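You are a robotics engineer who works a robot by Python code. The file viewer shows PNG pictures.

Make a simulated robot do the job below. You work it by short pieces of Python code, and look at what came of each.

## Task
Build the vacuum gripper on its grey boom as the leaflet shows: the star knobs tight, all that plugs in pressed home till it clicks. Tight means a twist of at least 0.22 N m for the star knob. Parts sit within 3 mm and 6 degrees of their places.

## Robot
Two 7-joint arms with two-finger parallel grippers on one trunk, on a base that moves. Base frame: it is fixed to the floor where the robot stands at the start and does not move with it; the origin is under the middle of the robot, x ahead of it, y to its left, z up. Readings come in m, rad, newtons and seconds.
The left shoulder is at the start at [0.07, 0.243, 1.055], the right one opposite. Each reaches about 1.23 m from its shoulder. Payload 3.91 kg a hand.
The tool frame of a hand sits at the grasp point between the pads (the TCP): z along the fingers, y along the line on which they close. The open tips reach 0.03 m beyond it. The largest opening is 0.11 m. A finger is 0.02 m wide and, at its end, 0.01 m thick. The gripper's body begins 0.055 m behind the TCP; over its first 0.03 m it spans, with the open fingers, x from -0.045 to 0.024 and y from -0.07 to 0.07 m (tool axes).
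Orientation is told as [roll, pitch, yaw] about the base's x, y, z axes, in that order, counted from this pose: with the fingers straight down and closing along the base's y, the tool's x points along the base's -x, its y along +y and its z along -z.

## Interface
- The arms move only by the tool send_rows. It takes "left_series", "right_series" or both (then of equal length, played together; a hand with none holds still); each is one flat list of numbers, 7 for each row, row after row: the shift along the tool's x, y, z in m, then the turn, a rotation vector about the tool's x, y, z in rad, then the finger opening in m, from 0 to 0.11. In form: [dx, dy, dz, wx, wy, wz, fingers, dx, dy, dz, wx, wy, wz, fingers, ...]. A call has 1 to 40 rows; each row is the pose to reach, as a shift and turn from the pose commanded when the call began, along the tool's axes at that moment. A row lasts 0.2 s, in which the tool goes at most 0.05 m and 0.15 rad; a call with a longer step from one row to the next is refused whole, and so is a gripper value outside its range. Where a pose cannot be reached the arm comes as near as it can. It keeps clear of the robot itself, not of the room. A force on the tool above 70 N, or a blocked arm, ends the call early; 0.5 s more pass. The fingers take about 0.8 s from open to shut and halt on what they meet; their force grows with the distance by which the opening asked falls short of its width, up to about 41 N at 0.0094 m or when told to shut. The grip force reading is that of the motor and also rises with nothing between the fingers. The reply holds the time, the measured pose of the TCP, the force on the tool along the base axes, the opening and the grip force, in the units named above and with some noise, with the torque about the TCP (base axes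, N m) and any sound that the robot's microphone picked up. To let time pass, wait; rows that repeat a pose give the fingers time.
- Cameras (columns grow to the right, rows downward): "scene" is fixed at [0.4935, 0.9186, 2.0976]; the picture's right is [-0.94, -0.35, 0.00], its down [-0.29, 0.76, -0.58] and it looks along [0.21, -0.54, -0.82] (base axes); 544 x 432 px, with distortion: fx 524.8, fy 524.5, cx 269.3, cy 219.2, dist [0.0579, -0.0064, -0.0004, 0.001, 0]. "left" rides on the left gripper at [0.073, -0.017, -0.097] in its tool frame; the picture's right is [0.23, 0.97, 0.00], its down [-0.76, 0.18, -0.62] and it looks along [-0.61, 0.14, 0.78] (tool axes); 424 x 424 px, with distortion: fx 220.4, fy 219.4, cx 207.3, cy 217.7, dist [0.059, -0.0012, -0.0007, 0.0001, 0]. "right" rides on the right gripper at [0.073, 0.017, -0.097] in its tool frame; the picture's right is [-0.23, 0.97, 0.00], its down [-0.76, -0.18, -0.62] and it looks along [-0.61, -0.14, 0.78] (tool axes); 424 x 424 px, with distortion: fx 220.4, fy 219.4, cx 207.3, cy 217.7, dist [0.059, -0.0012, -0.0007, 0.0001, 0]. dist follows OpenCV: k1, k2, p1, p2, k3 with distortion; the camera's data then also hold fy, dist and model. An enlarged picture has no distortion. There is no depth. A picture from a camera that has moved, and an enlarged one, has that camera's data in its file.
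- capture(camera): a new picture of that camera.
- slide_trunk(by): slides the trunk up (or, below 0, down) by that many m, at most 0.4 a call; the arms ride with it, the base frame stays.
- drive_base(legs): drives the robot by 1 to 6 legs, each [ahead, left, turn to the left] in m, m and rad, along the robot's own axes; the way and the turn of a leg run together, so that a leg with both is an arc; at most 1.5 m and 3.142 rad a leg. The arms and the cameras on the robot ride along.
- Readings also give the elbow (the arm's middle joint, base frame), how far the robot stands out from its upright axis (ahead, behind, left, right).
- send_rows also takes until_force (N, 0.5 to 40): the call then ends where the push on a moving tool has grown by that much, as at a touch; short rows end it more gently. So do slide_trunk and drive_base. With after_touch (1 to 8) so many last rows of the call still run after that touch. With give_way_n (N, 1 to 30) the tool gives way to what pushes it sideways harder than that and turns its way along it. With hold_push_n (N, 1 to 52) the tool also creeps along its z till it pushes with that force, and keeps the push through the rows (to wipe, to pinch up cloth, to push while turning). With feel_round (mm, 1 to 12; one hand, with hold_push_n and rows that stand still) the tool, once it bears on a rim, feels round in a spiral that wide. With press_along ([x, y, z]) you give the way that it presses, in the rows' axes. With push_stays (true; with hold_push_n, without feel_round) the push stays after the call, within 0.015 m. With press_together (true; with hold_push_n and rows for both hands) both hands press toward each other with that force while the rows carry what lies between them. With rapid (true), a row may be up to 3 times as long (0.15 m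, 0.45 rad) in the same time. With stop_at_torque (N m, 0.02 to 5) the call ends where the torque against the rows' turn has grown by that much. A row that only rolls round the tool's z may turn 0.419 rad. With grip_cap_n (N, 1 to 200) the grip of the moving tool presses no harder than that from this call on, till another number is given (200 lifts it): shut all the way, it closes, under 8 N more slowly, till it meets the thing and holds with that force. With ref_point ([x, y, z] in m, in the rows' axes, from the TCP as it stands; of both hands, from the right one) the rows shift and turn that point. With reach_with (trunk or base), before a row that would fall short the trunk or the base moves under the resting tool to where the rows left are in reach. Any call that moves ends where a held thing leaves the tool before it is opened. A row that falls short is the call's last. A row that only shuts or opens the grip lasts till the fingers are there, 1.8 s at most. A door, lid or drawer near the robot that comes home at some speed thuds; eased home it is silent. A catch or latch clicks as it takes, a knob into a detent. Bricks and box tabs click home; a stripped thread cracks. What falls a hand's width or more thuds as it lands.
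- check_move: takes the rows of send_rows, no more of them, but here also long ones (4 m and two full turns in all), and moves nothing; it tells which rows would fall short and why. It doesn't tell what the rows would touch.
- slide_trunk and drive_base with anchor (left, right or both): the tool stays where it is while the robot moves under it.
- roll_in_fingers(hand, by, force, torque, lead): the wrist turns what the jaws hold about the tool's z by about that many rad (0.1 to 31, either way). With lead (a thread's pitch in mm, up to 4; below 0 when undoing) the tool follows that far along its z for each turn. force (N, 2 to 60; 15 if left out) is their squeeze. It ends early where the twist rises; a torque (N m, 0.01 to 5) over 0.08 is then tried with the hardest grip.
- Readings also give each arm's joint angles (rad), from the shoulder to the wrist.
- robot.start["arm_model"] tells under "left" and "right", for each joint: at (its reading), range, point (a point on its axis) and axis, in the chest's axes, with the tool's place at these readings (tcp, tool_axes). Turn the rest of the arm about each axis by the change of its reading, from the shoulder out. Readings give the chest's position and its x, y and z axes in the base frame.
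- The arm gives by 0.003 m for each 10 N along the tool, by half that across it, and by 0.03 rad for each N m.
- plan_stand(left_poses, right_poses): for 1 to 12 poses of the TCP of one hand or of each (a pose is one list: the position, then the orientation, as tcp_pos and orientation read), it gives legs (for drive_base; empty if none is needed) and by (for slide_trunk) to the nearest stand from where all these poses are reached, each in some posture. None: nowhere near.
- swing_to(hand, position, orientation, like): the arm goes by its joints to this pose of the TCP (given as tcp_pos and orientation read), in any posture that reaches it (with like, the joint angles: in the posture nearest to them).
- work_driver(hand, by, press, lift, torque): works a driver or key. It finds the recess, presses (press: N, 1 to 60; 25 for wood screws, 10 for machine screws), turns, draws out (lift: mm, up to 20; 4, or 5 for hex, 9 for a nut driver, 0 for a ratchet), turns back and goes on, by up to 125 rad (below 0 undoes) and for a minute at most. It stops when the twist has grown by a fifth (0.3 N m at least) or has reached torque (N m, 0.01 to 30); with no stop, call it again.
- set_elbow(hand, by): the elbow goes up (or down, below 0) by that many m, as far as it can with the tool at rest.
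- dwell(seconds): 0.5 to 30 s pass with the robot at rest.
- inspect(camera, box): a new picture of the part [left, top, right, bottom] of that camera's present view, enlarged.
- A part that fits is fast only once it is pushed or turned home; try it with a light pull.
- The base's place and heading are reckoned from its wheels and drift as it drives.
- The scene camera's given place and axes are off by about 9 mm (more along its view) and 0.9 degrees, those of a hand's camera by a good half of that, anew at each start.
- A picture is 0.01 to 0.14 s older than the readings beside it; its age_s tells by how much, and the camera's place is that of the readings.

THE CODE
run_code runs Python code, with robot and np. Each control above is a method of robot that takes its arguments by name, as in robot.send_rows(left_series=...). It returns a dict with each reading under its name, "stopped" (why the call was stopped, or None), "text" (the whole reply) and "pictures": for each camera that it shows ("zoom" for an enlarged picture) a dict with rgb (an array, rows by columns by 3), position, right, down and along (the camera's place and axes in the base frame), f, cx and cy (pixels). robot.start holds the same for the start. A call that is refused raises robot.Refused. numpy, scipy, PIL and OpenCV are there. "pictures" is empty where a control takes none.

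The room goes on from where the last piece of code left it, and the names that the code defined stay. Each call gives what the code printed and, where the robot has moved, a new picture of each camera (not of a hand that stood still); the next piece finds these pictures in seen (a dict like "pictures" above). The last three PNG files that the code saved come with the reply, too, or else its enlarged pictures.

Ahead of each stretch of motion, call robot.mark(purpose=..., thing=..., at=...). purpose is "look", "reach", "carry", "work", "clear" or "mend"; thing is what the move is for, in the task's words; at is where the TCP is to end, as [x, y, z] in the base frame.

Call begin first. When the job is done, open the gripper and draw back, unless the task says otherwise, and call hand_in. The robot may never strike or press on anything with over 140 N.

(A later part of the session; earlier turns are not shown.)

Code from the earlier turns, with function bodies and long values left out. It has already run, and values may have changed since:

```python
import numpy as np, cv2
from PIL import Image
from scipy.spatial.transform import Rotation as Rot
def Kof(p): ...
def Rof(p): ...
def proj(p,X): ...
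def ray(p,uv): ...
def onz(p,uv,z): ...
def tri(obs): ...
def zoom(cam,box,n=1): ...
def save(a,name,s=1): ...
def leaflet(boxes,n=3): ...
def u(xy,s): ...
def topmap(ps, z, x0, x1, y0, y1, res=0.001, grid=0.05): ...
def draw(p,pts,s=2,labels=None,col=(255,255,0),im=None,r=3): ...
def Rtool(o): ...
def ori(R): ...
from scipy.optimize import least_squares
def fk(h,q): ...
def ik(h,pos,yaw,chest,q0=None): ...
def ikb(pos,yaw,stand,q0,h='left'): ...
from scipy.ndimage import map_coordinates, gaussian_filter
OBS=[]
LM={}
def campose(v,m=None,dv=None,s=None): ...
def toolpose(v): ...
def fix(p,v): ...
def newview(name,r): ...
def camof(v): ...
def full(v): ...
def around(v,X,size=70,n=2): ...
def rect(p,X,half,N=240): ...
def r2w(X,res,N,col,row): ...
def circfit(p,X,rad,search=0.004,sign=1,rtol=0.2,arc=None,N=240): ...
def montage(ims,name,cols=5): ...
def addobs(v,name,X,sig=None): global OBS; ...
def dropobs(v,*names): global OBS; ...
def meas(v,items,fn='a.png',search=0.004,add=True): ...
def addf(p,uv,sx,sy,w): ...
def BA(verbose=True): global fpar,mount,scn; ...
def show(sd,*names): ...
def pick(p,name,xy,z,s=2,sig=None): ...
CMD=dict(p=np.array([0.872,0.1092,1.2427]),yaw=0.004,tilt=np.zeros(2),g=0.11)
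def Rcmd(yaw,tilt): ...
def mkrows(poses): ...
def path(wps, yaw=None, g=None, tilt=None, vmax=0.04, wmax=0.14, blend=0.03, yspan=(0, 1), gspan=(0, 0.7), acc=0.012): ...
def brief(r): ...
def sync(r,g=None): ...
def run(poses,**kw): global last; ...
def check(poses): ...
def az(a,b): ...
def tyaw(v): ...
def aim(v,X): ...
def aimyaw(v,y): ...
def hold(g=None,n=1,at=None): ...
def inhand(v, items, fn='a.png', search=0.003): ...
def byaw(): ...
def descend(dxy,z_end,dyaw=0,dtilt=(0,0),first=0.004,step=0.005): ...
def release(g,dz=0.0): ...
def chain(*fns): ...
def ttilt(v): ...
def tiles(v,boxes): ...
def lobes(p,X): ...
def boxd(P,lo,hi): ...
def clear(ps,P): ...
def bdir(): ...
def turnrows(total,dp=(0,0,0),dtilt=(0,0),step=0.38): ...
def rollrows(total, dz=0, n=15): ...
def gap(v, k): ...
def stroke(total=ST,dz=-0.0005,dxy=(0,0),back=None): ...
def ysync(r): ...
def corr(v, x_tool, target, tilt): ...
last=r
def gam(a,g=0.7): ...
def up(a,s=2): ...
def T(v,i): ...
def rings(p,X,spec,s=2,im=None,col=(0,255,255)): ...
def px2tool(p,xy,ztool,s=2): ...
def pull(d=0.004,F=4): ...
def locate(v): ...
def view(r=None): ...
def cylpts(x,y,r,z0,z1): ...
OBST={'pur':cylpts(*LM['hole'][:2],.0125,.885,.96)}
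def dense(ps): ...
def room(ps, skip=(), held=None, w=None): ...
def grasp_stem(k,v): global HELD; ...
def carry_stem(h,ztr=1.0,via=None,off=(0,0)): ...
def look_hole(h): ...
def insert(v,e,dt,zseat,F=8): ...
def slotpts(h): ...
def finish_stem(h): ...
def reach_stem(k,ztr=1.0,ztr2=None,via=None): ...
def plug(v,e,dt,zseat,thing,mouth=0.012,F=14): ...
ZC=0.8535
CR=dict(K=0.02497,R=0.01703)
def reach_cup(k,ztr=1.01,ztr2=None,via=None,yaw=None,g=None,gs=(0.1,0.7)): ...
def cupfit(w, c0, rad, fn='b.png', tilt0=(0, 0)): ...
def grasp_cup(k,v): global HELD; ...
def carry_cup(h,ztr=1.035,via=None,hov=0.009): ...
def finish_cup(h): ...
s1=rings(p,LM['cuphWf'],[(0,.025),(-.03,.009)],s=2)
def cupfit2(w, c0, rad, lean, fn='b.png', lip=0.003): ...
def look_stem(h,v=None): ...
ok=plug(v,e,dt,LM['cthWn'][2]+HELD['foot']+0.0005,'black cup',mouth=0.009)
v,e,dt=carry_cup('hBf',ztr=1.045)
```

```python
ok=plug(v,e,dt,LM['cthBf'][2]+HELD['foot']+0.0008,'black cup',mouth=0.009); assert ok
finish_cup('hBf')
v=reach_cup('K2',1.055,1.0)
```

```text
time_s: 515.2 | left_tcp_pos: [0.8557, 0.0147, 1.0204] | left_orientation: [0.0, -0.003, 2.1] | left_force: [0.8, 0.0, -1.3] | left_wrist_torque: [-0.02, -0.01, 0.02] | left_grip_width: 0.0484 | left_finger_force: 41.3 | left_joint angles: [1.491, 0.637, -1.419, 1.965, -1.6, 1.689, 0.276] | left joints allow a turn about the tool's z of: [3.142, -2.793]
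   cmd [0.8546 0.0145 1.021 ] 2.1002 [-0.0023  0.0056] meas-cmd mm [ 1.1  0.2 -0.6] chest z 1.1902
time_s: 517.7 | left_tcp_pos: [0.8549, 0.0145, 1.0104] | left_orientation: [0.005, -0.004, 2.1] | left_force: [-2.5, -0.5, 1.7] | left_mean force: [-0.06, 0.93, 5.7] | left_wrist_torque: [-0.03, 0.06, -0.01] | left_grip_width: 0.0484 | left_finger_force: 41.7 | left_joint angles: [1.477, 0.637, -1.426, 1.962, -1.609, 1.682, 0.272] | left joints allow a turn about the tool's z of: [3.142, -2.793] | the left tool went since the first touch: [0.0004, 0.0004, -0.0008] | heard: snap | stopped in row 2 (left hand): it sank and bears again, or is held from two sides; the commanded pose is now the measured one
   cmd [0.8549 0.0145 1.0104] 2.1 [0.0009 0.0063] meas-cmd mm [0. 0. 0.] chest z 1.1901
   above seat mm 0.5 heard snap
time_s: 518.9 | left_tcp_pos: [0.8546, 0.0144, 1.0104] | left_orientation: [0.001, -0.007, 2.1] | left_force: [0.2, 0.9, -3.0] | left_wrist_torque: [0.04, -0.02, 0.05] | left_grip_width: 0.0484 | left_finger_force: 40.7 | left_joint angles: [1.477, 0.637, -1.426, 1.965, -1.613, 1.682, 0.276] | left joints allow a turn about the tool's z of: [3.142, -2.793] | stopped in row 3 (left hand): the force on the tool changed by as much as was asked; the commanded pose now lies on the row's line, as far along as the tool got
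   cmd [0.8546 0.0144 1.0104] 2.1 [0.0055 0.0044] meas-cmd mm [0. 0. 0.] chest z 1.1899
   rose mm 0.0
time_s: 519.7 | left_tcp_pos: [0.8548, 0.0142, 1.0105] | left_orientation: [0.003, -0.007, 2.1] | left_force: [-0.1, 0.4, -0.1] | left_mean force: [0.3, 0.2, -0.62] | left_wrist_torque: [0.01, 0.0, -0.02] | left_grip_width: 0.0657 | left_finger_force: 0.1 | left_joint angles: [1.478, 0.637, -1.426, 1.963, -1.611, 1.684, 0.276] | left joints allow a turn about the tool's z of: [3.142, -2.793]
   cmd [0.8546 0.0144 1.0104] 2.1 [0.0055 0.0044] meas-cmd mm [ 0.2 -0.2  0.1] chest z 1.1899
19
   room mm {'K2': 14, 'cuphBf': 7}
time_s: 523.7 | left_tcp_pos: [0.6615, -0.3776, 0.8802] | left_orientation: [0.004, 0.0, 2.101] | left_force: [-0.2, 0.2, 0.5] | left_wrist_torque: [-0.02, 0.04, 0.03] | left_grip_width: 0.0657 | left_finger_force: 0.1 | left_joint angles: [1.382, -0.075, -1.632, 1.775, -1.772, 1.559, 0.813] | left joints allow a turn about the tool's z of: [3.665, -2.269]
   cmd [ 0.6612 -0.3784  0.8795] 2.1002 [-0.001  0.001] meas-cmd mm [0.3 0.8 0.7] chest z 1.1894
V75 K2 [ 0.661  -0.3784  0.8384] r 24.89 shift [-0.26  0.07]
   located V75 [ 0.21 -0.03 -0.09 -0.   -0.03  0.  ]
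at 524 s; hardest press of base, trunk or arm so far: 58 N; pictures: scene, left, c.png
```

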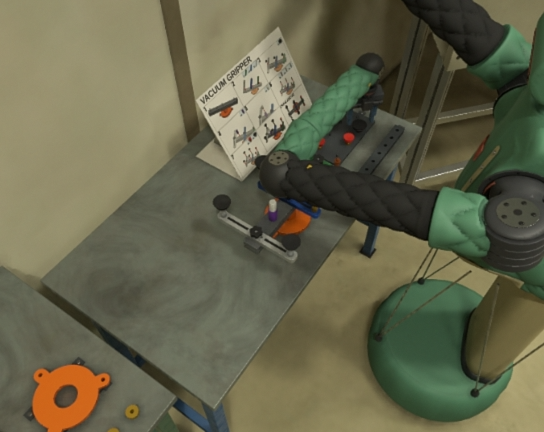

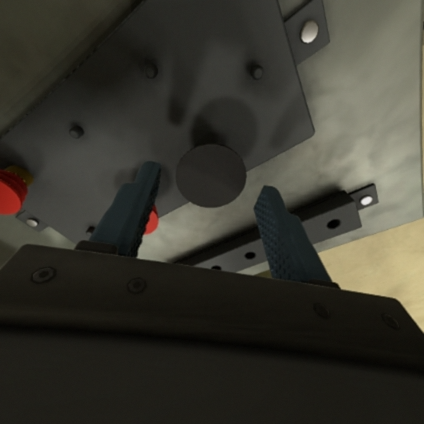

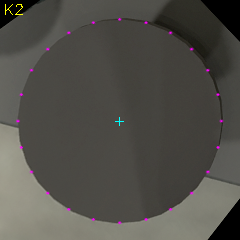

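```python
el=np.array(last['left_elbow']); wr=np.array(last['left_tcp_pos'])+[0,0,0.19]; sh=np.array([0.23,0.19,1.19]); print(el,wr)
def armgap(el,wr):
    P=np.concatenate(list(OBST.values())); out=[]
    for a,b in ((sh,el),(el,wr)):
        d=b-a; s=np.clip((P-a)@d/(d@d),0,1); out.append(np.linalg.norm(P-a-s[:,None]*d,axis=1).min())
    return out
g_=armgap(el-[0,0,0.015],wr-[0,0,0.026]); print(g_); assert min(g_)>0.095
grasp_cup('K2',v)
v,e,dt=carry_cup('hBn',ztr=1.045)
```

```text
[0.7556 0.1155 1.0863] [ 0.6615 -0.3776  1.0702]
[np.float64(0.11355859424618221), np.float64(0.10805497171835217)]
time_s: 526.1 | left_tcp_pos: [0.6607, -0.3795, 0.8538] | left_orientation: [-0.005, -0.002, 2.101] | left_force: [-0.2, 0.0, 1.8] | left_wrist_torque: [0.03, -0.01, 0.02] | left_grip_width: 0.0483 | left_finger_force: 41.3 | left_joint angles: [1.363, -0.08, -1.663, 1.759, -1.801, 1.539, 0.81] | left joints allow a turn about the tool's z of: [3.665, -2.443]
   cmd [ 0.661  -0.3788  0.8537] 2.1002 [ 0.0005 -0.0007] meas-cmd mm [-0.3 -0.7  0.1] chest z 1.1895
  expected [-0.7  -0.27 14.89] lean [-0.0047  0.002 ] tilt [ 0.0041 -0.0031]
  cup in tool [-0.74 -0.25 15.72] lean [-0.0172 -0.0248] res mm 0.051
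21
   room mm {'R1': 18, 'thBn': 9}
time_s: 530.6 | left_tcp_pos: [0.6857, 0.0604, 1.0251] | left_orientation: [-0.003, 0.002, 2.1] | left_force: [0.1, -0.6, 0.0] | left_wrist_torque: [-0.05, -0.02, 0.0] | left_grip_width: 0.0483 | left_finger_force: 41.3 | left_joint angles: [1.44, 0.794, -1.356, 2.361, -1.562, 1.719, 0.515] | left joints allow a turn about the tool's z of: [3.491, -2.443]
   cmd [0.6854 0.0596 1.0263] 2.1002 [ 0.0005 -0.0007] meas-cmd mm [ 0.3  0.8 -1.2] chest z 1.1888
V77 cthBn [0.6849 0.0602 0.9626] r 9.00 shift [-0.34 -0.24]
   located V77 [ 0.3   0.23 -0.03  0.06 -0.08 -0.  ]
  cup in tool [-1.32  0.02 15.78] free lean -0.005 vs 0.002 res mm 0.059
corr mm [ -0.63  -1.5  -37.04] dtilt [ 0.0055 -0.0002]
at 531 s; hardest press of base, trunk or arm so far: 58 N; pictures: scene, left, c.png, b.png, a.png
```

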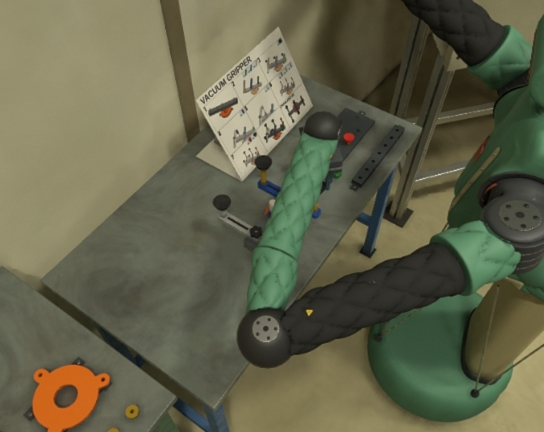

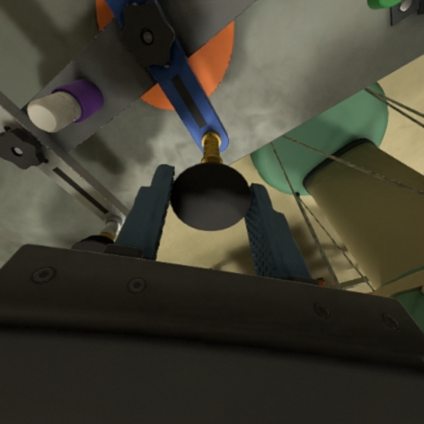

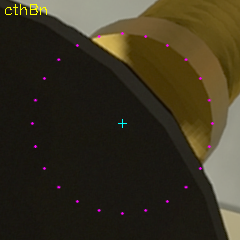

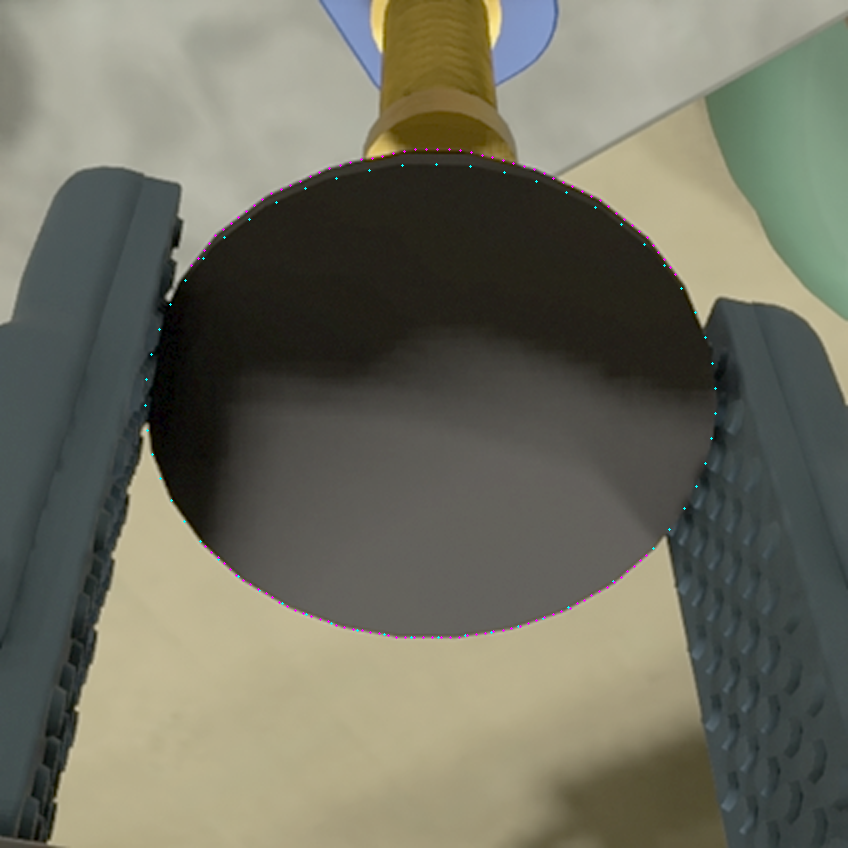

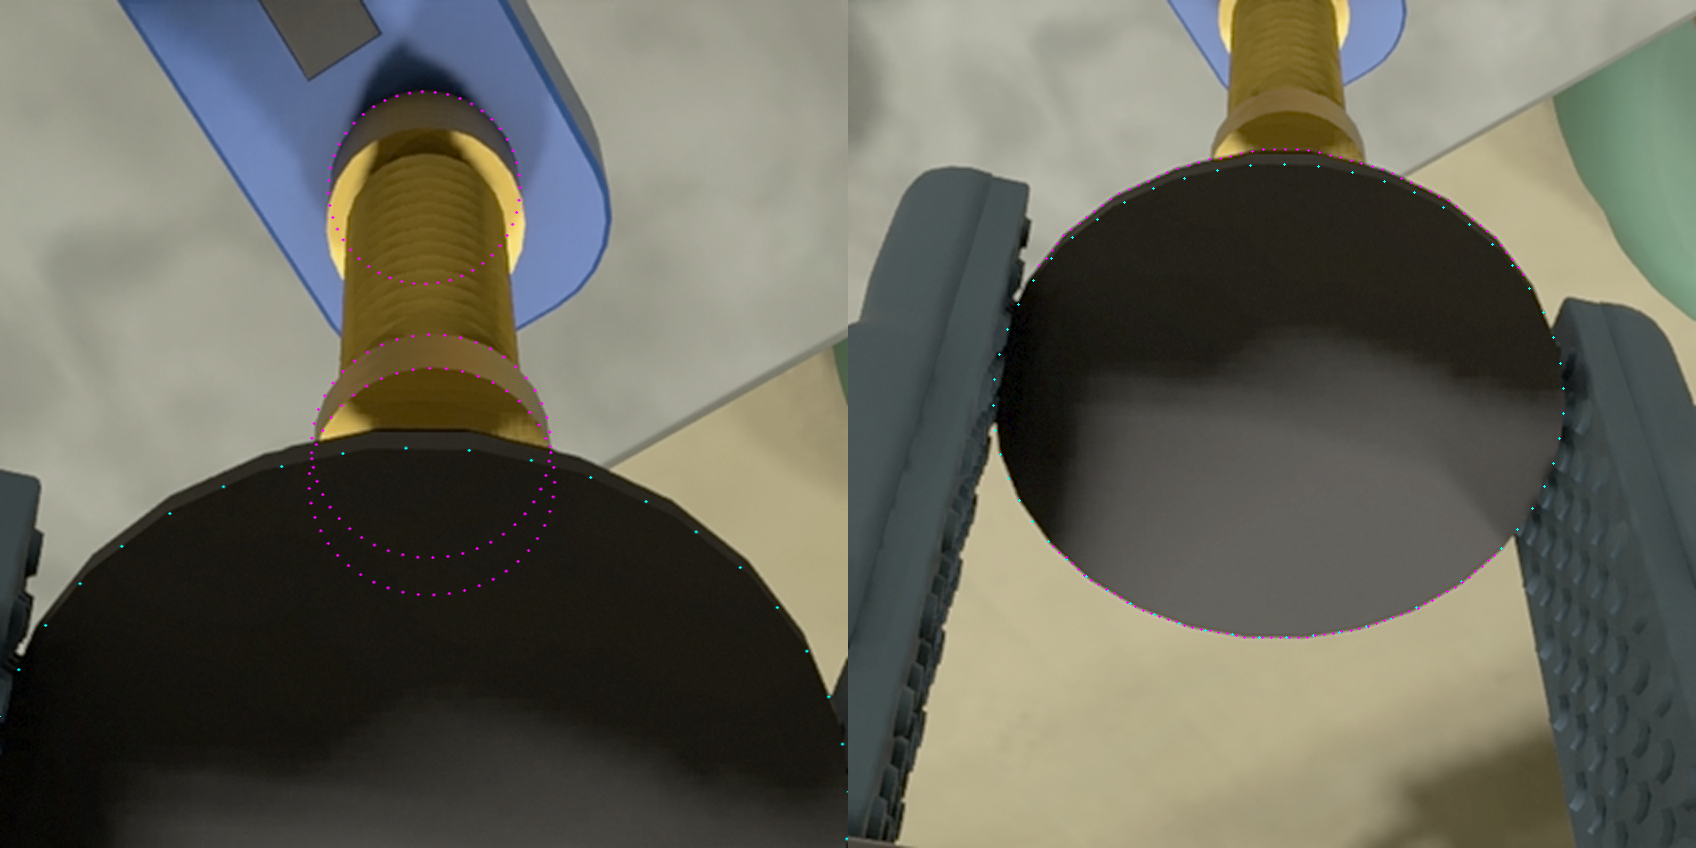

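```python
ok=plug(v,e,dt,LM['cthBn'][2]+HELD['foot']+0.0008,'black cup',mouth=0.009); assert ok
finish_cup('hBn')
print(last['left_elbow'])
robot.mark(purpose='reach',thing='red cup, with the elbow clear of the tall cups',at=[0.764,-0.261,ZC])
r=robot.set_elbow(hand='left',by=0.07); last=r; brief(r); print(r['left_elbow'],r['chest position']); assert not r['stopped']
```

```text
time_s: 531.4 | left_tcp_pos: [0.685, 0.0599, 1.0211] | left_orientation: [-0.004, 0.001, 2.099] | left_force: [-0.2, -0.2, -0.1] | left_wrist_torque: [0.02, 0.05, -0.01] | left_grip_width: 0.0483 | left_finger_force: 40.8 | left_joint angles: [1.435, 0.792, -1.361, 2.363, -1.571, 1.716, 0.517] | left joints allow a turn about the tool's z of: [3.491, -2.443]
   cmd [0.6848 0.0581 1.0216] 2.1002 [ 0.006  -0.0009] meas-cmd mm [ 0.2  1.8 -0.5] chest z 1.1888
time_s: 534.2 | left_tcp_pos: [0.6856, 0.0598, 1.0083] | left_orientation: [-0.007, -0.006, 2.101] | left_force: [-1.6, 0.3, 0.9] | left_mean force: [-0.5, 1.1, 4.72] | left_wrist_torque: [-0.02, 0.0, 0.04] | left_grip_width: 0.0483 | left_finger_force: 41.4 | left_joint angles: [1.421, 0.789, -1.374, 2.365, -1.595, 1.719, 0.518] | left joints allow a turn about the tool's z of: [3.491, -2.443] | the left tool went since the first touch: [-0.0002, 0.0001, -0.0007] | heard: snap | stopped in row 2 (left hand): it sank and bears again, or is held from two sides; the commanded pose is now the measured one
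   cmd [0.6856 0.0598 1.0083] 2.101 [ 0.0087 -0.003 ] meas-cmd mm [0. 0. 0.] chest z 1.1885
   above seat mm -0.9 heard snap
time_s: 535.4 | left_tcp_pos: [0.6846, 0.0594, 1.0109] | left_orientation: [-0.009, -0.006, 2.101] | left_force: [-0.2, -0.9, 2.2] | left_wrist_torque: [0.01, 0.02, -0.03] | left_grip_width: 0.0483 | left_finger_force: 41.2 | left_joint angles: [1.421, 0.789, -1.374, 2.365, -1.597, 1.719, 0.518] | left joints allow a turn about the tool's z of: [3.491, -2.443] | heard: pop | stopped in row 3 (left hand): the force on the tool changed by as much as was asked; the commanded pose now lies on the row's line, as far along as the tool got
   cmd [0.6846 0.0594 1.0109] 2.101 [ 0.0097 -0.0047] meas-cmd mm [0. 0. 0.] chest z 1.1889
   rose mm 2.6
time_s: 536.0 | left_tcp_pos: [0.6851, 0.0593, 1.009] | left_orientation: [-0.009, -0.006, 2.101] | left_force: [-0.1, -0.2, 0.7] | left_mean force: [0.0, -0.16, 1.21] | left_wrist_torque: [-0.03, 0.01, -0.02] | left_grip_width: 0.0656 | left_finger_force: 0.0 | left_joint angles: [1.419, 0.789, -1.374, 2.365, -1.597, 1.719, 0.518] | left joints allow a turn about the tool's z of: [3.491, -2.443] | heard: snap
   cmd [0.6846 0.0594 1.0109] 2.101 [ 0.0097 -0.0047] meas-cmd mm [ 0.5 -0.1 -1.9] chest z 1.1888
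[0.6303, 0.5526, 1.1356]
time_s: 537.1 | left_tcp_pos: [0.6853, 0.0591, 1.009] | left_orientation: [-0.009, -0.007, 2.101] | left_force: [-1.1, 0.7, 0.0] | left_wrist_torque: [0.01, -0.02, -0.01] | left_grip_width: 0.0656 | left_finger_force: 0.1 | left_joint angles: [1.576, 0.801, -1.545, 2.365, -1.562, 1.6, 0.518]
[0.631, 0.5551, 1.1935] [0.1706, -0.0505, 1.1914]
at 537 s; hardest press of base, trunk or arm so far: 58 N; pictures: scene, left
```

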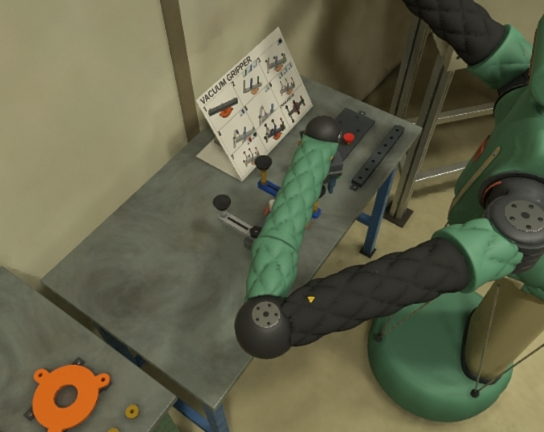

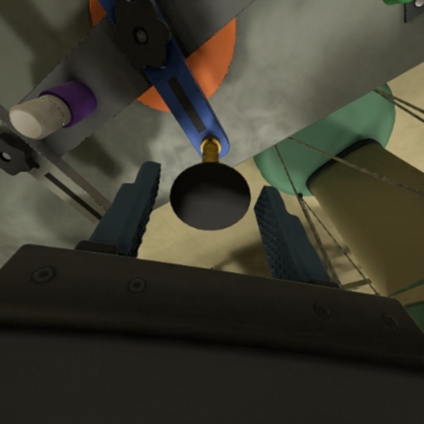

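```python
w=view(); h='hBn'
Za=around(w,LM['t'+h]-[0,0,0.0],130)
meas(w,[('sB',.003,dict(rtol=.05,sign=-1))],'c.png',search=0.003); locate(w); Za=fix(Za,w)
im=rings(Za,LM['t'+h],[(0.022,.025),(-.071,.009),(-0.061,.009)],col=(255,0,255))
Zb=around(w,LM[h],50); ib=rings(Zb,LM['t'+h],[(-.071,.009),(-0.061,.009)],col=(255,0,255))
montage([im,ib],'a.png')
p=around('S',LM[h]+[0,0,0.04],60); save(rings(p,LM['t'+h],[(0.022,.025),(-.071,.009)]),'b.png')
t,R=toolpose(w); print(t)
```

```text
V78 sB [0.77   0.0365 0.9135] r 2.99 shift [-0.35 -0.81]
   located V78 [ 0.28  0.69  0.17  0.25 -0.16  0.26]
[0.6857 0.0596 1.008 ]
at 537 s; hardest press of base, trunk or arm so far: 58 N; pictures: c.png, a.png, b.png
```

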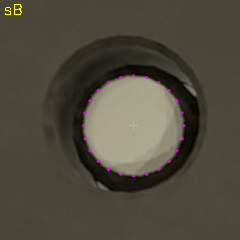

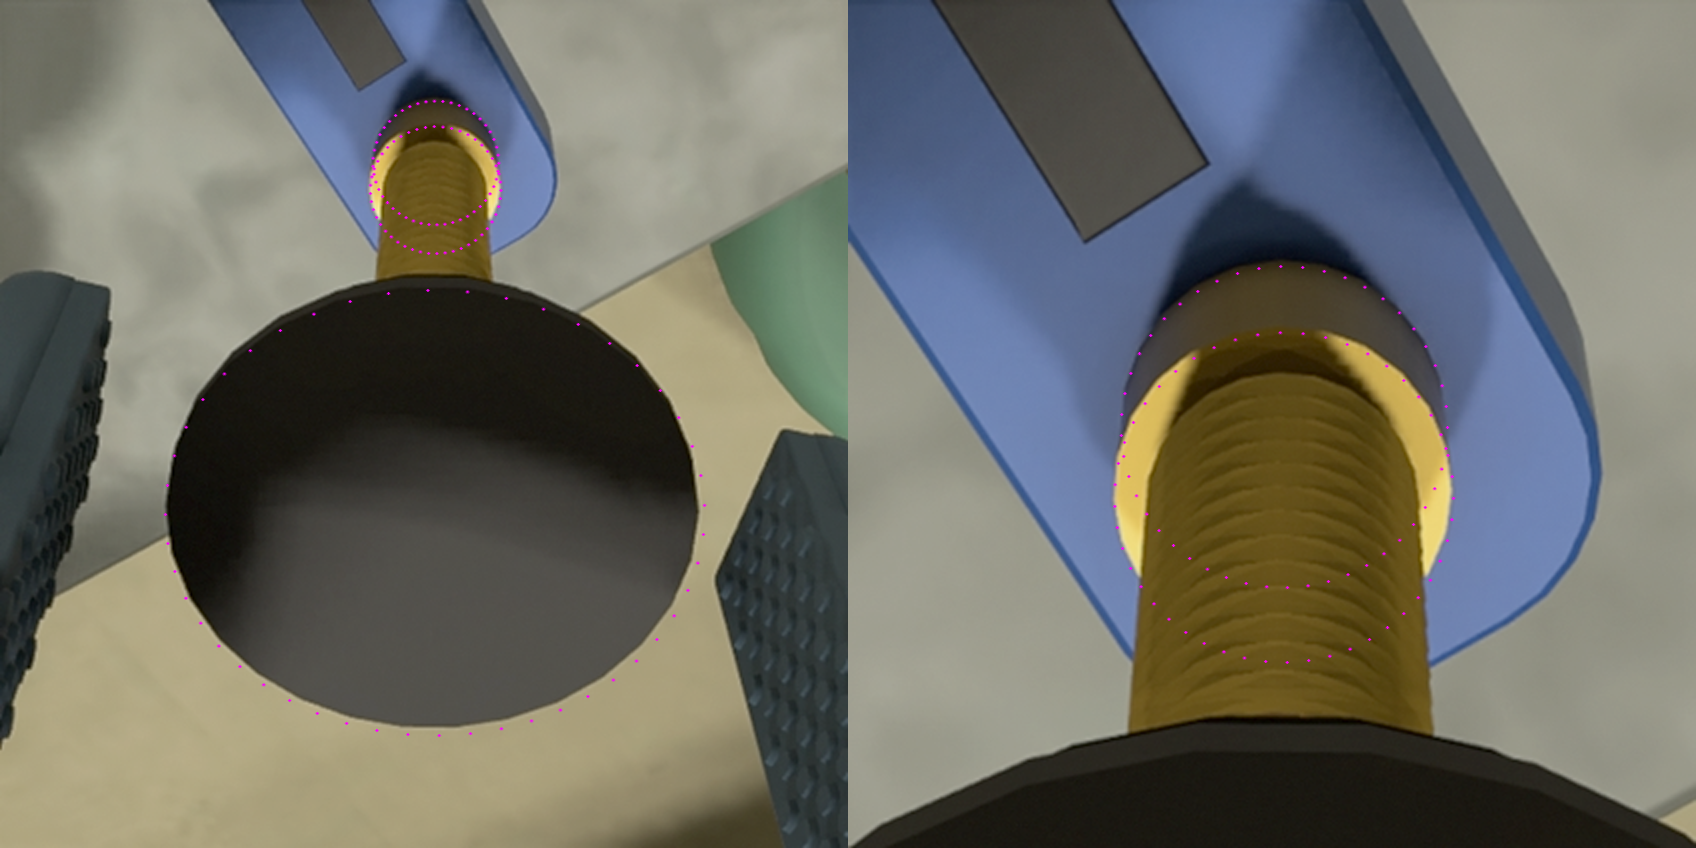

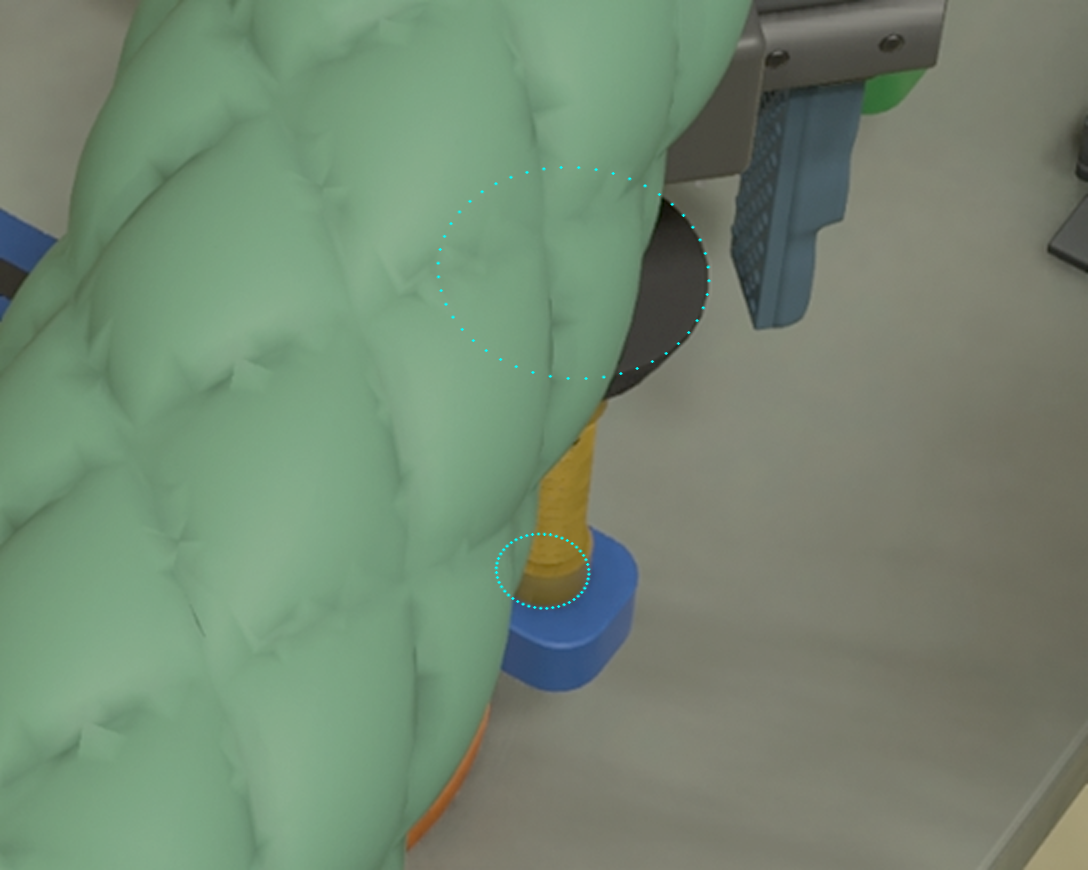

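```python
robot.mark(purpose='mend',thing='press the black cup home again after the pop',at=[0.685,0.060,1.008])
sync(last,0.0656)
p0=CMD['p']+[-0.0003,0.0004,0]; y=CMD['yaw']; tl=CMD['tilt'].copy()
r=run([(p0,y,tl,0.0656),(p0,y,tl,0.0),(p0-[0,0,.0025],y,tl,0.0)]+[(p0-[0,0,.005],y,tl,0.0)]*3)
r=run([(p0-[0,0,.002],y,tl,0.0),(p0,y,tl,0.0),(p0+[0,0,.0008],y,tl,0.0)]+[(p0+[0,0,.0015],y,tl,0.0)]*4)
```

```text
time_s: 538.5 | left_tcp_pos: [0.6853, 0.0594, 1.0089] | left_orientation: [-0.006, -0.007, 2.101] | left_force: [-1.9, 0.4, 15.2] | left_mean force: [-0.95, -0.34, 14.22] | left_wrist_torque: [0.03, 0.11, 0.0] | left_grip_width: 0.0483 | left_finger_force: 41.1 | left_joint angles: [1.573, 0.803, -1.543, 2.361, -1.56, 1.6, 0.515] | left joints allow a turn about the tool's z of: [3.491, -2.443]
   cmd [0.685  0.0595 1.004 ] 2.101 [ 0.0106 -0.0042] meas-cmd mm [ 0.3 -0.1  4.9] chest z 1.1911
time_s: 540.0 | left_tcp_pos: [0.6852, 0.0595, 1.0089] | left_orientation: [-0.007, -0.007, 2.101] | left_force: [0.2, -0.5, -5.2] | left_mean force: [-0.02, -0.57, -5.52] | left_wrist_torque: [-0.05, -0.04, 0.0] | left_grip_width: 0.0483 | left_finger_force: 40.9 | left_joint angles: [1.573, 0.803, -1.541, 2.365, -1.56, 1.602, 0.518] | left joints allow a turn about the tool's z of: [3.491, -2.443]
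   cmd [0.685  0.0595 1.0105] 2.101 [ 0.0106 -0.0042] meas-cmd mm [ 0.2  0.  -1.6] chest z 1.1912
at 540 s; hardest press of base, trunk or arm so far: 58 N; pictures: scene, left
```

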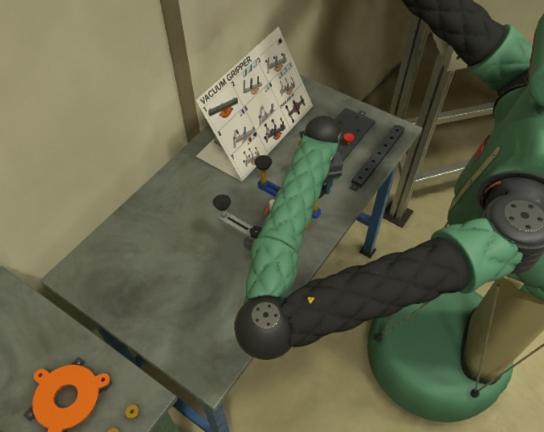

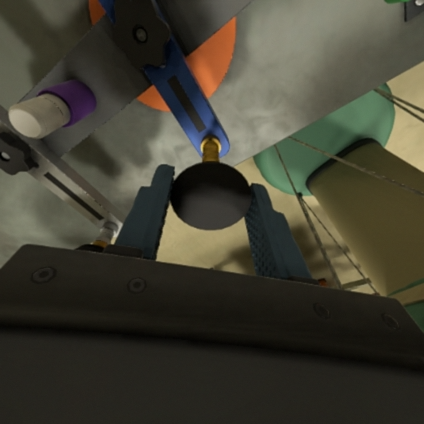

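```python
robot.mark(purpose='clear',thing='black cup',at=[0.685,0.060,1.009])
r=run(release(0.066,-0.0016)); assert not r.get('heard')
v=reach_cup('R2',1.058,1.02,gs=(0.35,0.9)); print(last['left_elbow'])
print(armgap(np.array(last['left_elbow'])-[0,0,0.015],np.array(last['left_tcp_pos'])+[0,0,0.164]))
```

```text
time_s: 541.5 | left_tcp_pos: [0.6851, 0.0593, 1.0088] | left_orientation: [-0.006, -0.007, 2.101] | left_force: [1.2, -0.3, 0.2] | left_wrist_torque: [-0.01, 0.02, 0.01] | left_grip_width: 0.0663 | left_finger_force: 0.0 | left_joint angles: [1.571, 0.801, -1.541, 2.363, -1.56, 1.602, 0.518] | left joints allow a turn about the tool's z of: [3.491, -2.443]
   cmd [0.685  0.0595 1.0089] 2.101 [ 0.0106 -0.0042] meas-cmd mm [ 0.1 -0.2 -0.1] chest z 1.1913
17
   room mm {'R2': 14, 'cuphBn': 8}
time_s: 546.0 | left_tcp_pos: [0.7635, -0.2605, 0.8799] | left_orientation: [-0.001, 0.004, 2.098] | left_force: [-0.1, -0.7, -0.6] | left_wrist_torque: [-0.02, 0.01, 0.02] | left_grip_width: 0.0504 | left_finger_force: 0.0 | left_joint angles: [1.471, 0.154, -1.681, 1.815, -1.709, 1.47, 0.63] | left joints allow a turn about the tool's z of: [3.491, -2.618]
   cmd [ 0.7643 -0.2609  0.8795] 2.1002 [-0.001  0.001] meas-cmd mm [-0.8  0.4  0.4] chest z 1.1866
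V79 R2 [ 0.7643 -0.2612  0.8384] r 17.12 shift [-0.03 -0.25]
   located V79 [ 0.05  0.21  0.06  0.03 -0.01 -0.  ]
[0.7664, 0.2403, 1.131]
[np.float64(0.15785048415007347), np.float64(0.10658755786551471)]
at 546 s; hardest press of base, trunk or arm so far: 58 N; pictures: scene, left, c.png
```

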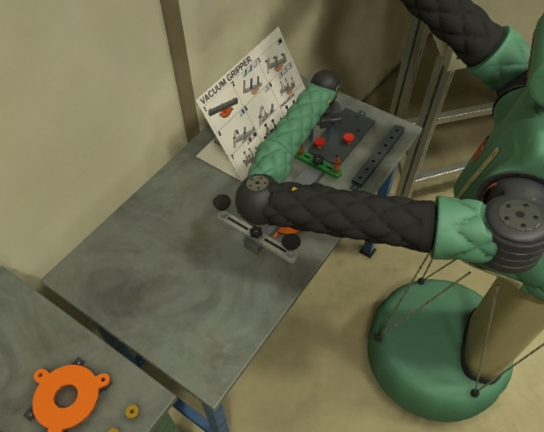

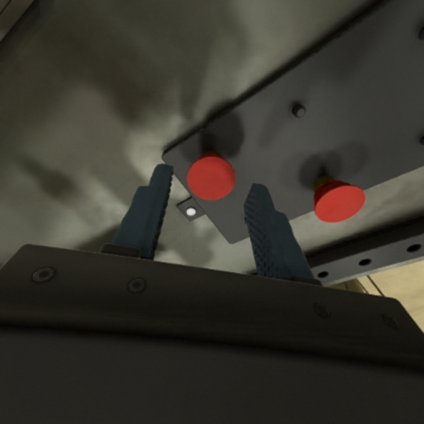

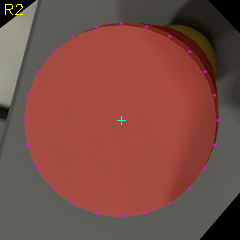

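```python
grasp_cup('R2',v)
v,e,dt=carry_cup('hGf',ztr=1.035)
```

```text
time_s: 547.9 | left_tcp_pos: [0.7647, -0.2598, 0.8529] | left_orientation: [0.001, 0.002, 2.098] | left_force: [0.6, 0.1, 0.8] | left_wrist_torque: [-0.04, 0.02, 0.01] | left_grip_width: 0.0323 | left_finger_force: 41.3 | left_joint angles: [1.447, 0.152, -1.702, 1.803, -1.737, 1.45, 0.627] | left joints allow a turn about the tool's z of: [3.491, -2.443]
   cmd [ 0.7639 -0.2613  0.8535] 2.1002 [0.0009 0.003 ] meas-cmd mm [ 0.8  1.5 -0.6] chest z 1.1866
  expected [ 0.54  0.29 14.54] lean [ 0.0009 -0.0019] tilt [-0.0021 -0.0002]
  cup in tool [ 0.24 -0.3  15.07] lean [-0.0061 -0.0378] res mm 0.034
13
   room mm {'thGf': 9}
time_s: 550.9 | left_tcp_pos: [0.7913, -0.1343, 1.0105] | left_orientation: [-0.002, -0.001, 2.098] | left_force: [0.4, 0.4, 0.3] | left_wrist_torque: [0.01, 0.02, -0.04] | left_grip_width: 0.0323 | left_finger_force: 41.3 | left_joint angles: [1.581, 0.396, -1.552, 1.97, -1.564, 1.587, 0.531] | left joints allow a turn about the tool's z of: [3.491, -2.443]
   cmd [ 0.7903 -0.1329  1.0097] 2.1002 [0.0009 0.003 ] meas-cmd mm [ 1.  -1.4  0.8] chest z 1.1907
V81 cthGf [ 0.7911 -0.1342  0.9466] r 9.00 shift [ 0.47 -1.16]
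   located V81 [-0.29  0.92  0.41  0.24  0.08  0.  ]
  cup in tool [-0.84  0.08 15.97] free lean 0.0087 vs -0.0019 res mm 0.044
corr mm [  0.37   0.01 -39.05] dtilt [-0.0033  0.0003]
at 551 s; hardest press of base, trunk or arm so far: 58 N; pictures: scene, left, c.png, b.png, a.png
```

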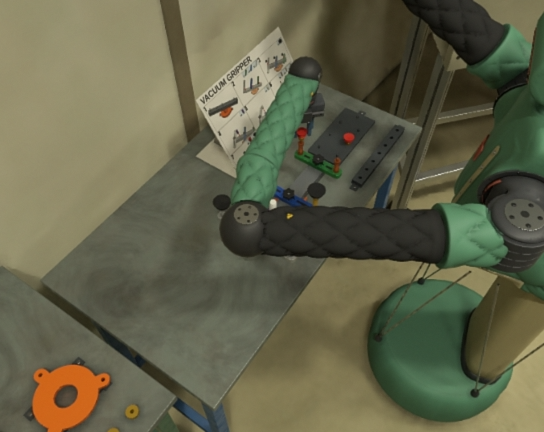

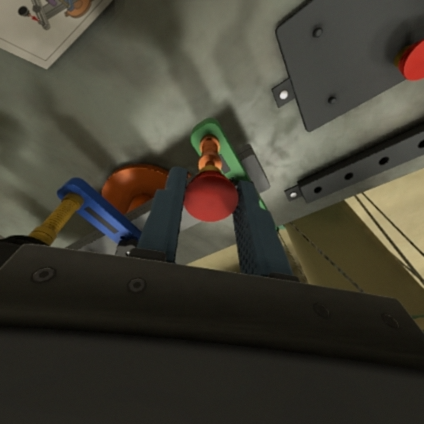

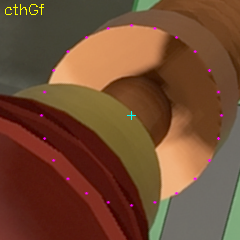

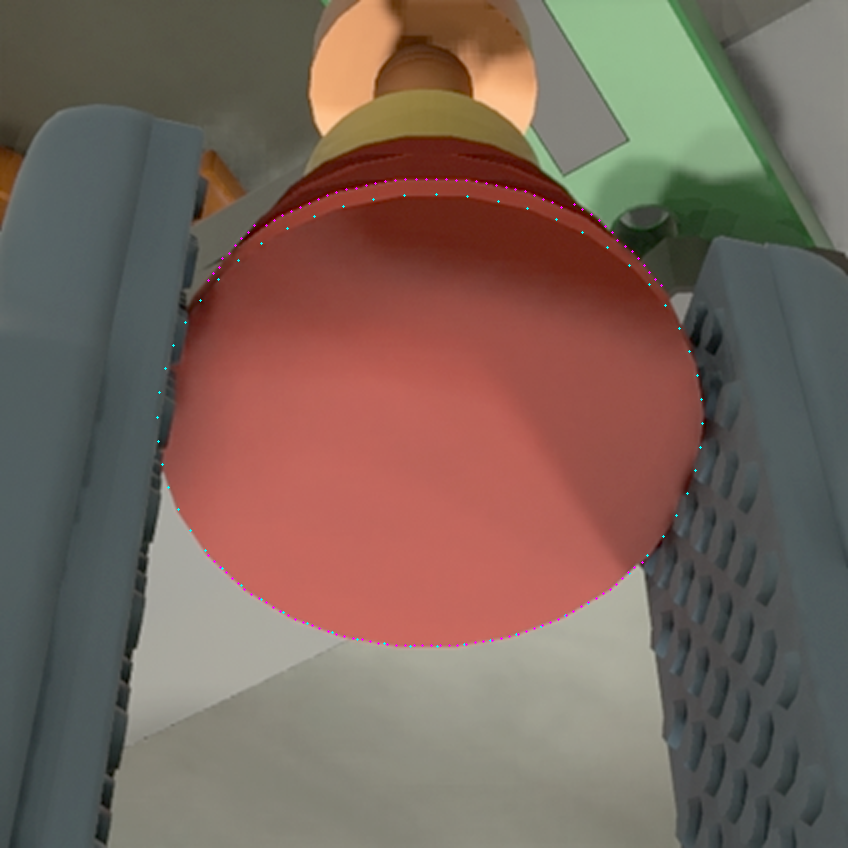

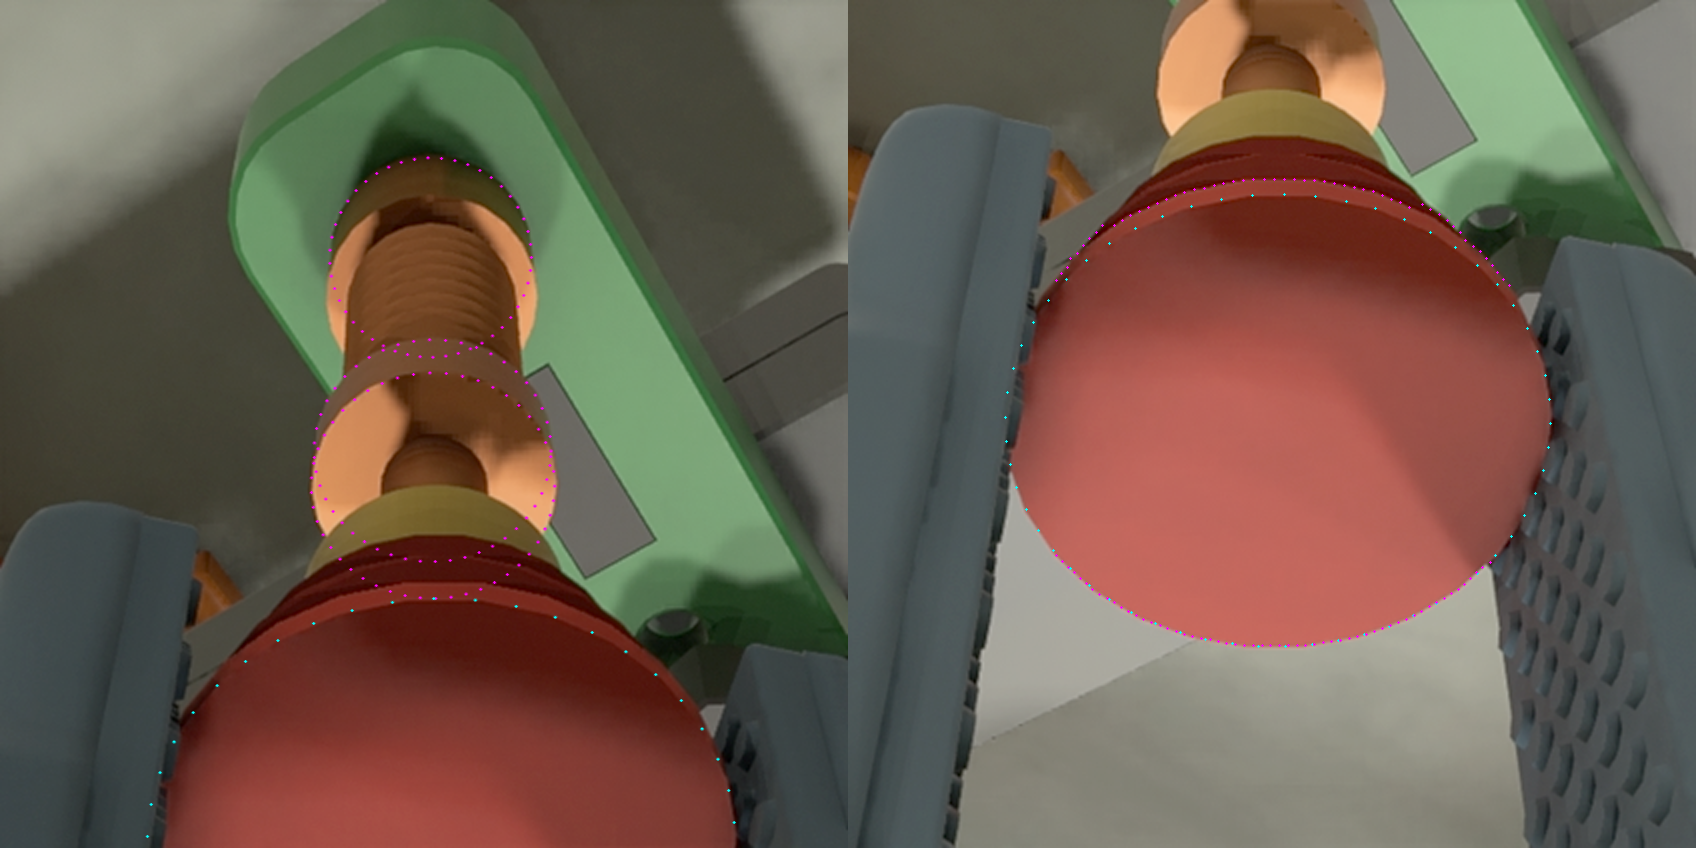

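```python
ok=plug(v,e+[-0.00017,0.00029,0],dt,LM['cthGf'][2]+HELD['foot']+0.0003,'red cup',mouth=0.009); assert ok
def softpull(thing):
    robot.mark(purpose='work',thing='light pull on the '+thing,at=[float(x) for x in CMD['p']])
    p0=CMD['p'].copy(); y=CMD['yaw']; tl=CMD['tilt'].copy()
    r=run([(p0+[0,0,.0008],y,tl,0.0)]+[(p0+[0,0,.0015],y,tl,0.0)]*3)
    return r
r=softpull('red cup')
```

```text
time_s: 551.7 | left_tcp_pos: [0.7905, -0.1331, 1.0024] | left_orientation: [0.0, -0.001, 2.098] | left_force: [0.1, 0.5, 0.3] | left_wrist_torque: [-0.01, -0.02, -0.01] | left_grip_width: 0.0323 | left_finger_force: 41.1 | left_joint angles: [1.573, 0.398, -1.559, 1.972, -1.574, 1.58, 0.531] | left joints allow a turn about the tool's z of: [3.491, -2.443]
   cmd [ 0.7905 -0.1326  1.0024] 2.1002 [-0.0024  0.0033] meas-cmd mm [-0.  -0.5 -0. ] chest z 1.1907
time_s: 554.1 | left_tcp_pos: [0.7905, -0.1339, 0.9941] | left_orientation: [0.01, -0.001, 2.099] | left_force: [-2.2, 0.7, 0.7] | left_mean force: [0.54, 0.29, 5.8] | left_wrist_torque: [-0.01, -0.01, -0.01] | left_grip_width: 0.0323 | left_finger_force: 41.0 | left_joint angles: [1.56, 0.396, -1.564, 1.967, -1.581, 1.573, 0.525] | left joints allow a turn about the tool's z of: [3.491, -2.443] | the left tool went since the first touch: [0.0006, 0.0004, -0.0008] | heard: snap | stopped in row 2 (left hand): it sank and bears again, or is held from two sides; the commanded pose is now the measured one
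   cmd [ 0.7905 -0.1339  0.9941] 2.099 [-0.0042  0.0091] meas-cmd mm [0. 0. 0.] chest z 1.1919
   above seat mm 1.2 heard snap
time_s: 554.9 | left_tcp_pos: [0.7905, -0.1338, 0.9941] | left_orientation: [0.01, -0.001, 2.099] | left_force: [-3.1, -1.9, -2.5] | left_mean force: [-2.2, -2.24, -2.83] | left_wrist_torque: [-0.05, -0.04, -0.01] | left_grip_width: 0.0323 | left_finger_force: 40.9 | left_joint angles: [1.56, 0.4, -1.562, 1.969, -1.581, 1.571, 0.525] | left joints allow a turn about the tool's z of: [3.491, -2.443]
   cmd [ 0.7905 -0.1339  0.9956] 2.099 [-0.0042  0.0091] meas-cmd mm [ 0.   0.1 -1.5] chest z 1.1904
at 555 s; hardest press of base, trunk or arm so far: 58 N; pictures: scene, left
```

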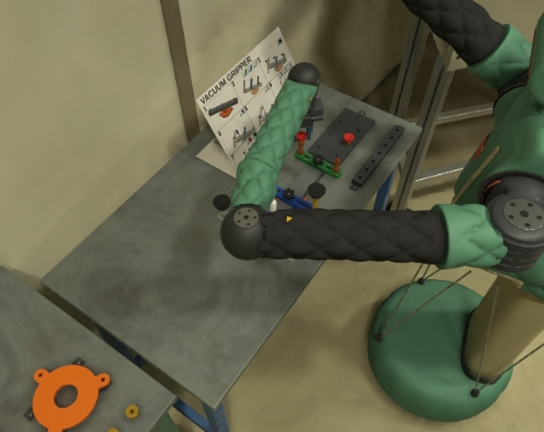

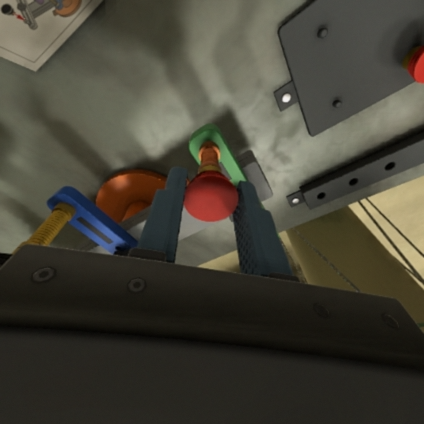

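```python
print(CMD, HELD)
print({k:np.round(v,4) for k,v in LM.items()})
robot.mark(purpose='clear',thing='red cup',at=[float(x) for x in CMD['p']])
r=run(release(0.050,-0.0015))
print(r['text'])
OBST['cuphGf']=cylpts(*LM['hGf'][:2],.017,0.967,0.9776)
```

```text
{'p': array([ 0.7905, -0.1339,  0.9956]), 'yaw': np.float64(2.099), 'tilt': array([-0.0042,  0.0091]), 'g': 0.0} {'k': 'R2', 'c': array([-0.0008,  0.0001,  0.016 ]), 'lean': array([-0.0061, -0.0378]), 'l0': array([ 0.0009, -0.0019]), 'tilt': array([-0.0021, -0.0002]), 'foot': np.float64(0.0459742703551407)}
{'wN': array([1.0093, 0.2044, 0.8152]), 'wC': array([1.1212, 0.2189, 0.8152]), 'wF': array([1.2332, 0.2331, 0.8152]), 'bN': array([1.0835, 0.4083, 0.8152]), 'bC': array([1.1686, 0.3859, 0.8151]), 'bF': array([1.2536, 0.3636, 0.8152]), 'gN': array([0.7987, 0.5888, 0.8152]), 'gC': array([0.8586, 0.5693, 0.8152]), 'gF': array([0.9184, 0.5498, 0.8151]), 'kA': array([1.1012, 0.0098, 0.8151]), 'kC': array([0.801 , 0.3627, 0.8151]), 'hole': array([0.7906, 0.1146, 0.8839]), 'sW': array([0.8108, 0.192 , 0.9134]), 'pWn': array([0.7942, 0.1961, 0.8954]), 'pWf': array([0.8273, 0.1878, 0.8954]), 'sG': array([ 0.7298, -0.1174,  0.9135]), 'sB': array([0.7703, 0.0373, 0.9135]), 'pGf': array([ 0.7464, -0.1216,  0.8954]), 'pGn': array([ 0.7132, -0.1131,  0.8954]), 'pBf': array([0.7868, 0.0331, 0.8954]), 'pBn': array([0.7539, 0.0416, 0.8954]), 'kB': array([1.0088, 0.0135, 0.8151]), 'hWn0': array([0.7017, 0.2211, 0.8999]), 'hWf0': array([0.9198, 0.1629, 0.8999]), 'hBn0': array([0.6853, 0.0604, 0.8999]), 'hBf0': array([0.855 , 0.015 , 0.8999]), 'hGn0': array([ 0.669 , -0.1012,  0.8999]), 'hGf0': array([ 0.7907, -0.133 ,  0.8999]), 'hGn': array([ 0.6689, -0.1012,  0.8999]), 'hGf': array([ 0.7907, -0.133 ,  0.8999]), 'hBn': array([0.6853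, 0.0604, 0.8999]), 'hBf': array([0.855 , 0.0149, 0.8999]), 's1': array([ 0.6021, -0.1707,  0.8599]), 'y1': array([ 0.5915, -0.2113,  0.8897]), 'o1': array([ 0.581 , -0.2518,  0.8739]), 's2': array([ 0.5705, -0.2925,  0.8599]), 'o2': array([ 0.5595, -0.3329,  0.8739]), 'y2': array([ 0.5488, -0.3733,  0.8897]), 'pur': array([ 0.5381, -0.414 ,  0.8694]), 'cap': array([ 0.6812, -0.4407,  0.8412]), 'hWn': array([0.7016, 0.2211, 0.8999]), 'hWf': array([0.9199, 0.163 , 0.8999]), 'sB2': array([0.7702, 0.0372, 0.9134]), 'K1': array([ 0.7288, -0.3962,  0.8384]), 'K2': array([ 0.6612, -0.3784,  0.8384]), 'K3': array([ 0.7466, -0.3287,  0.8384]), 'R1': array([ 0.6789, -0.3108,  0.8385]), 'R2': array([ 0.7643, -0.2609,  0.8384]), 'K4': array([ 0.6968, -0.243 ,  0.8384]), 'purT': array([0.7906, 0.1146, 0.9342]), 'cs1': array([ 0.6021, -0.1707,  0.8509]), 'cy1': array([ 0.5915, -0.2113,  0.8807]), 'co1': array([ 0.581 , -0.2518,  0.8649]), 'cs2': array([ 0.5705, -0.2925,  0.8509]), 'co2': array([ 0.5595, -0.3329,  0.8649]), 'cy2': array([ 0.5488, -0.3733,  0.8807]), 'thWf': array([0.9199, 0.163 , 0.9416]), 'cthWf': array([0.9199, 0.163 , 0.9326]), 'thWn': array([0.7016, 0.2211, 0.9416]), 'cthWn': array([0.7016, 0.2211, 0.9326]), 'thBf': array([0.855 , 0.0149, 0.9716]), 'cthBf': array([0.855 , 0.0149, 0.9626]), 'thBn': array([0.6853, 0.0604, 0.9716]), 'cthBn': array([0.6853, 0.0604, 0.9626]), 'thGf': array([ 0.7907, -0.133 ,  0.9556]), 'cthGf': array([ 0.7907, -0.133 ,  0.9466]), 'thGn': array([ 0.6689, -0.1012,  0.9556]), 'cthGn': array([ 0.6689, -0.1012,  0.9466]), 'cuphWf': array([0.9199, 0.163 , 0.9626]), 'cuphWn': array([0.7016, 0.2211, 0.9626]), 'cuphBf': array([0.855 , 0.0149, 0.9926]), 'cuphBn': array([0.6853, 0.0604, 0.9926])}
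time_s: 555.6 | left_tcp_pos: [0.7919, -0.1328, 0.9936] | left_orientation: [0.01, -0.001, 2.099] | left_force: [-0.1, -0.6, -0.1] | left_wrist_torque: [-0.02, -0.01, -0.02] | left_grip_width: 0.0503 | left_finger_force: 0.1 | left_joint angles: [1.559, 0.398, -1.564, 1.965, -1.583, 1.571, 0.524] | left joints allow a turn about the tool's z of: [3.491, -2.443]
   cmd [ 0.7905 -0.1339  0.9941] 2.099 [-0.0042  0.0091] meas-cmd mm [ 1.4  1.1 -0.5] chest z 1.1907
time_s: 555.6
left_tcp_pos: [0.7919, -0.1328, 0.9936]
left_orientation: [0.01, -0.001, 2.099]
left_force: [-0.1, -0.6, -0.1]
left_wrist_torque: [-0.02, -0.01, -0.02]
left_grip_width: 0.0503
left_finger_force: 0.1
left_joint angles: [1.559, 0.398, -1.564, 1.965, -1.583, 1.571, 0.524]
left_elbow: [0.7425, 0.3682, 1.1864]
right_tcp_pos: [0.6887, -0.8419, 1.2994]
right_orientation: [0.013, 0.007, 0.002]
right_force: [-0.4, -0.3, 0.3]
right_wrist_torque: [0.01, 0.02, -0.04]
right_grip_width: 0.1099
right_finger_force: 0.1
right_joint angles: [2.086, 0.026, 1.484, 1.63, -2.087, -1.616, -1.688]
right_elbow: [0.7001, -0.3417, 1.4604]
left joints allow a turn about the tool's z of: [3.491, -2.443]
trunk travel left (down, up): [-0.638, 0.302]
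robot x, y, heading: [0.16, -0.0516, 0.002]
stands out: [0.71, 0.27, 0.485, 0.863]
chest position: [0.1719, -0.0517, 1.1907]
chest axes: [[0.9999, 0.0029, -0.0102], [-0.0029, 1.0, 0.002], [0.0102, -0.002, 0.9999]]
hardest press of base, trunk or arm so far: 58 N
stops so far: 1
at 556 s; hardest press of base, trunk or arm so far: 58 N; pictures: scene, left
```

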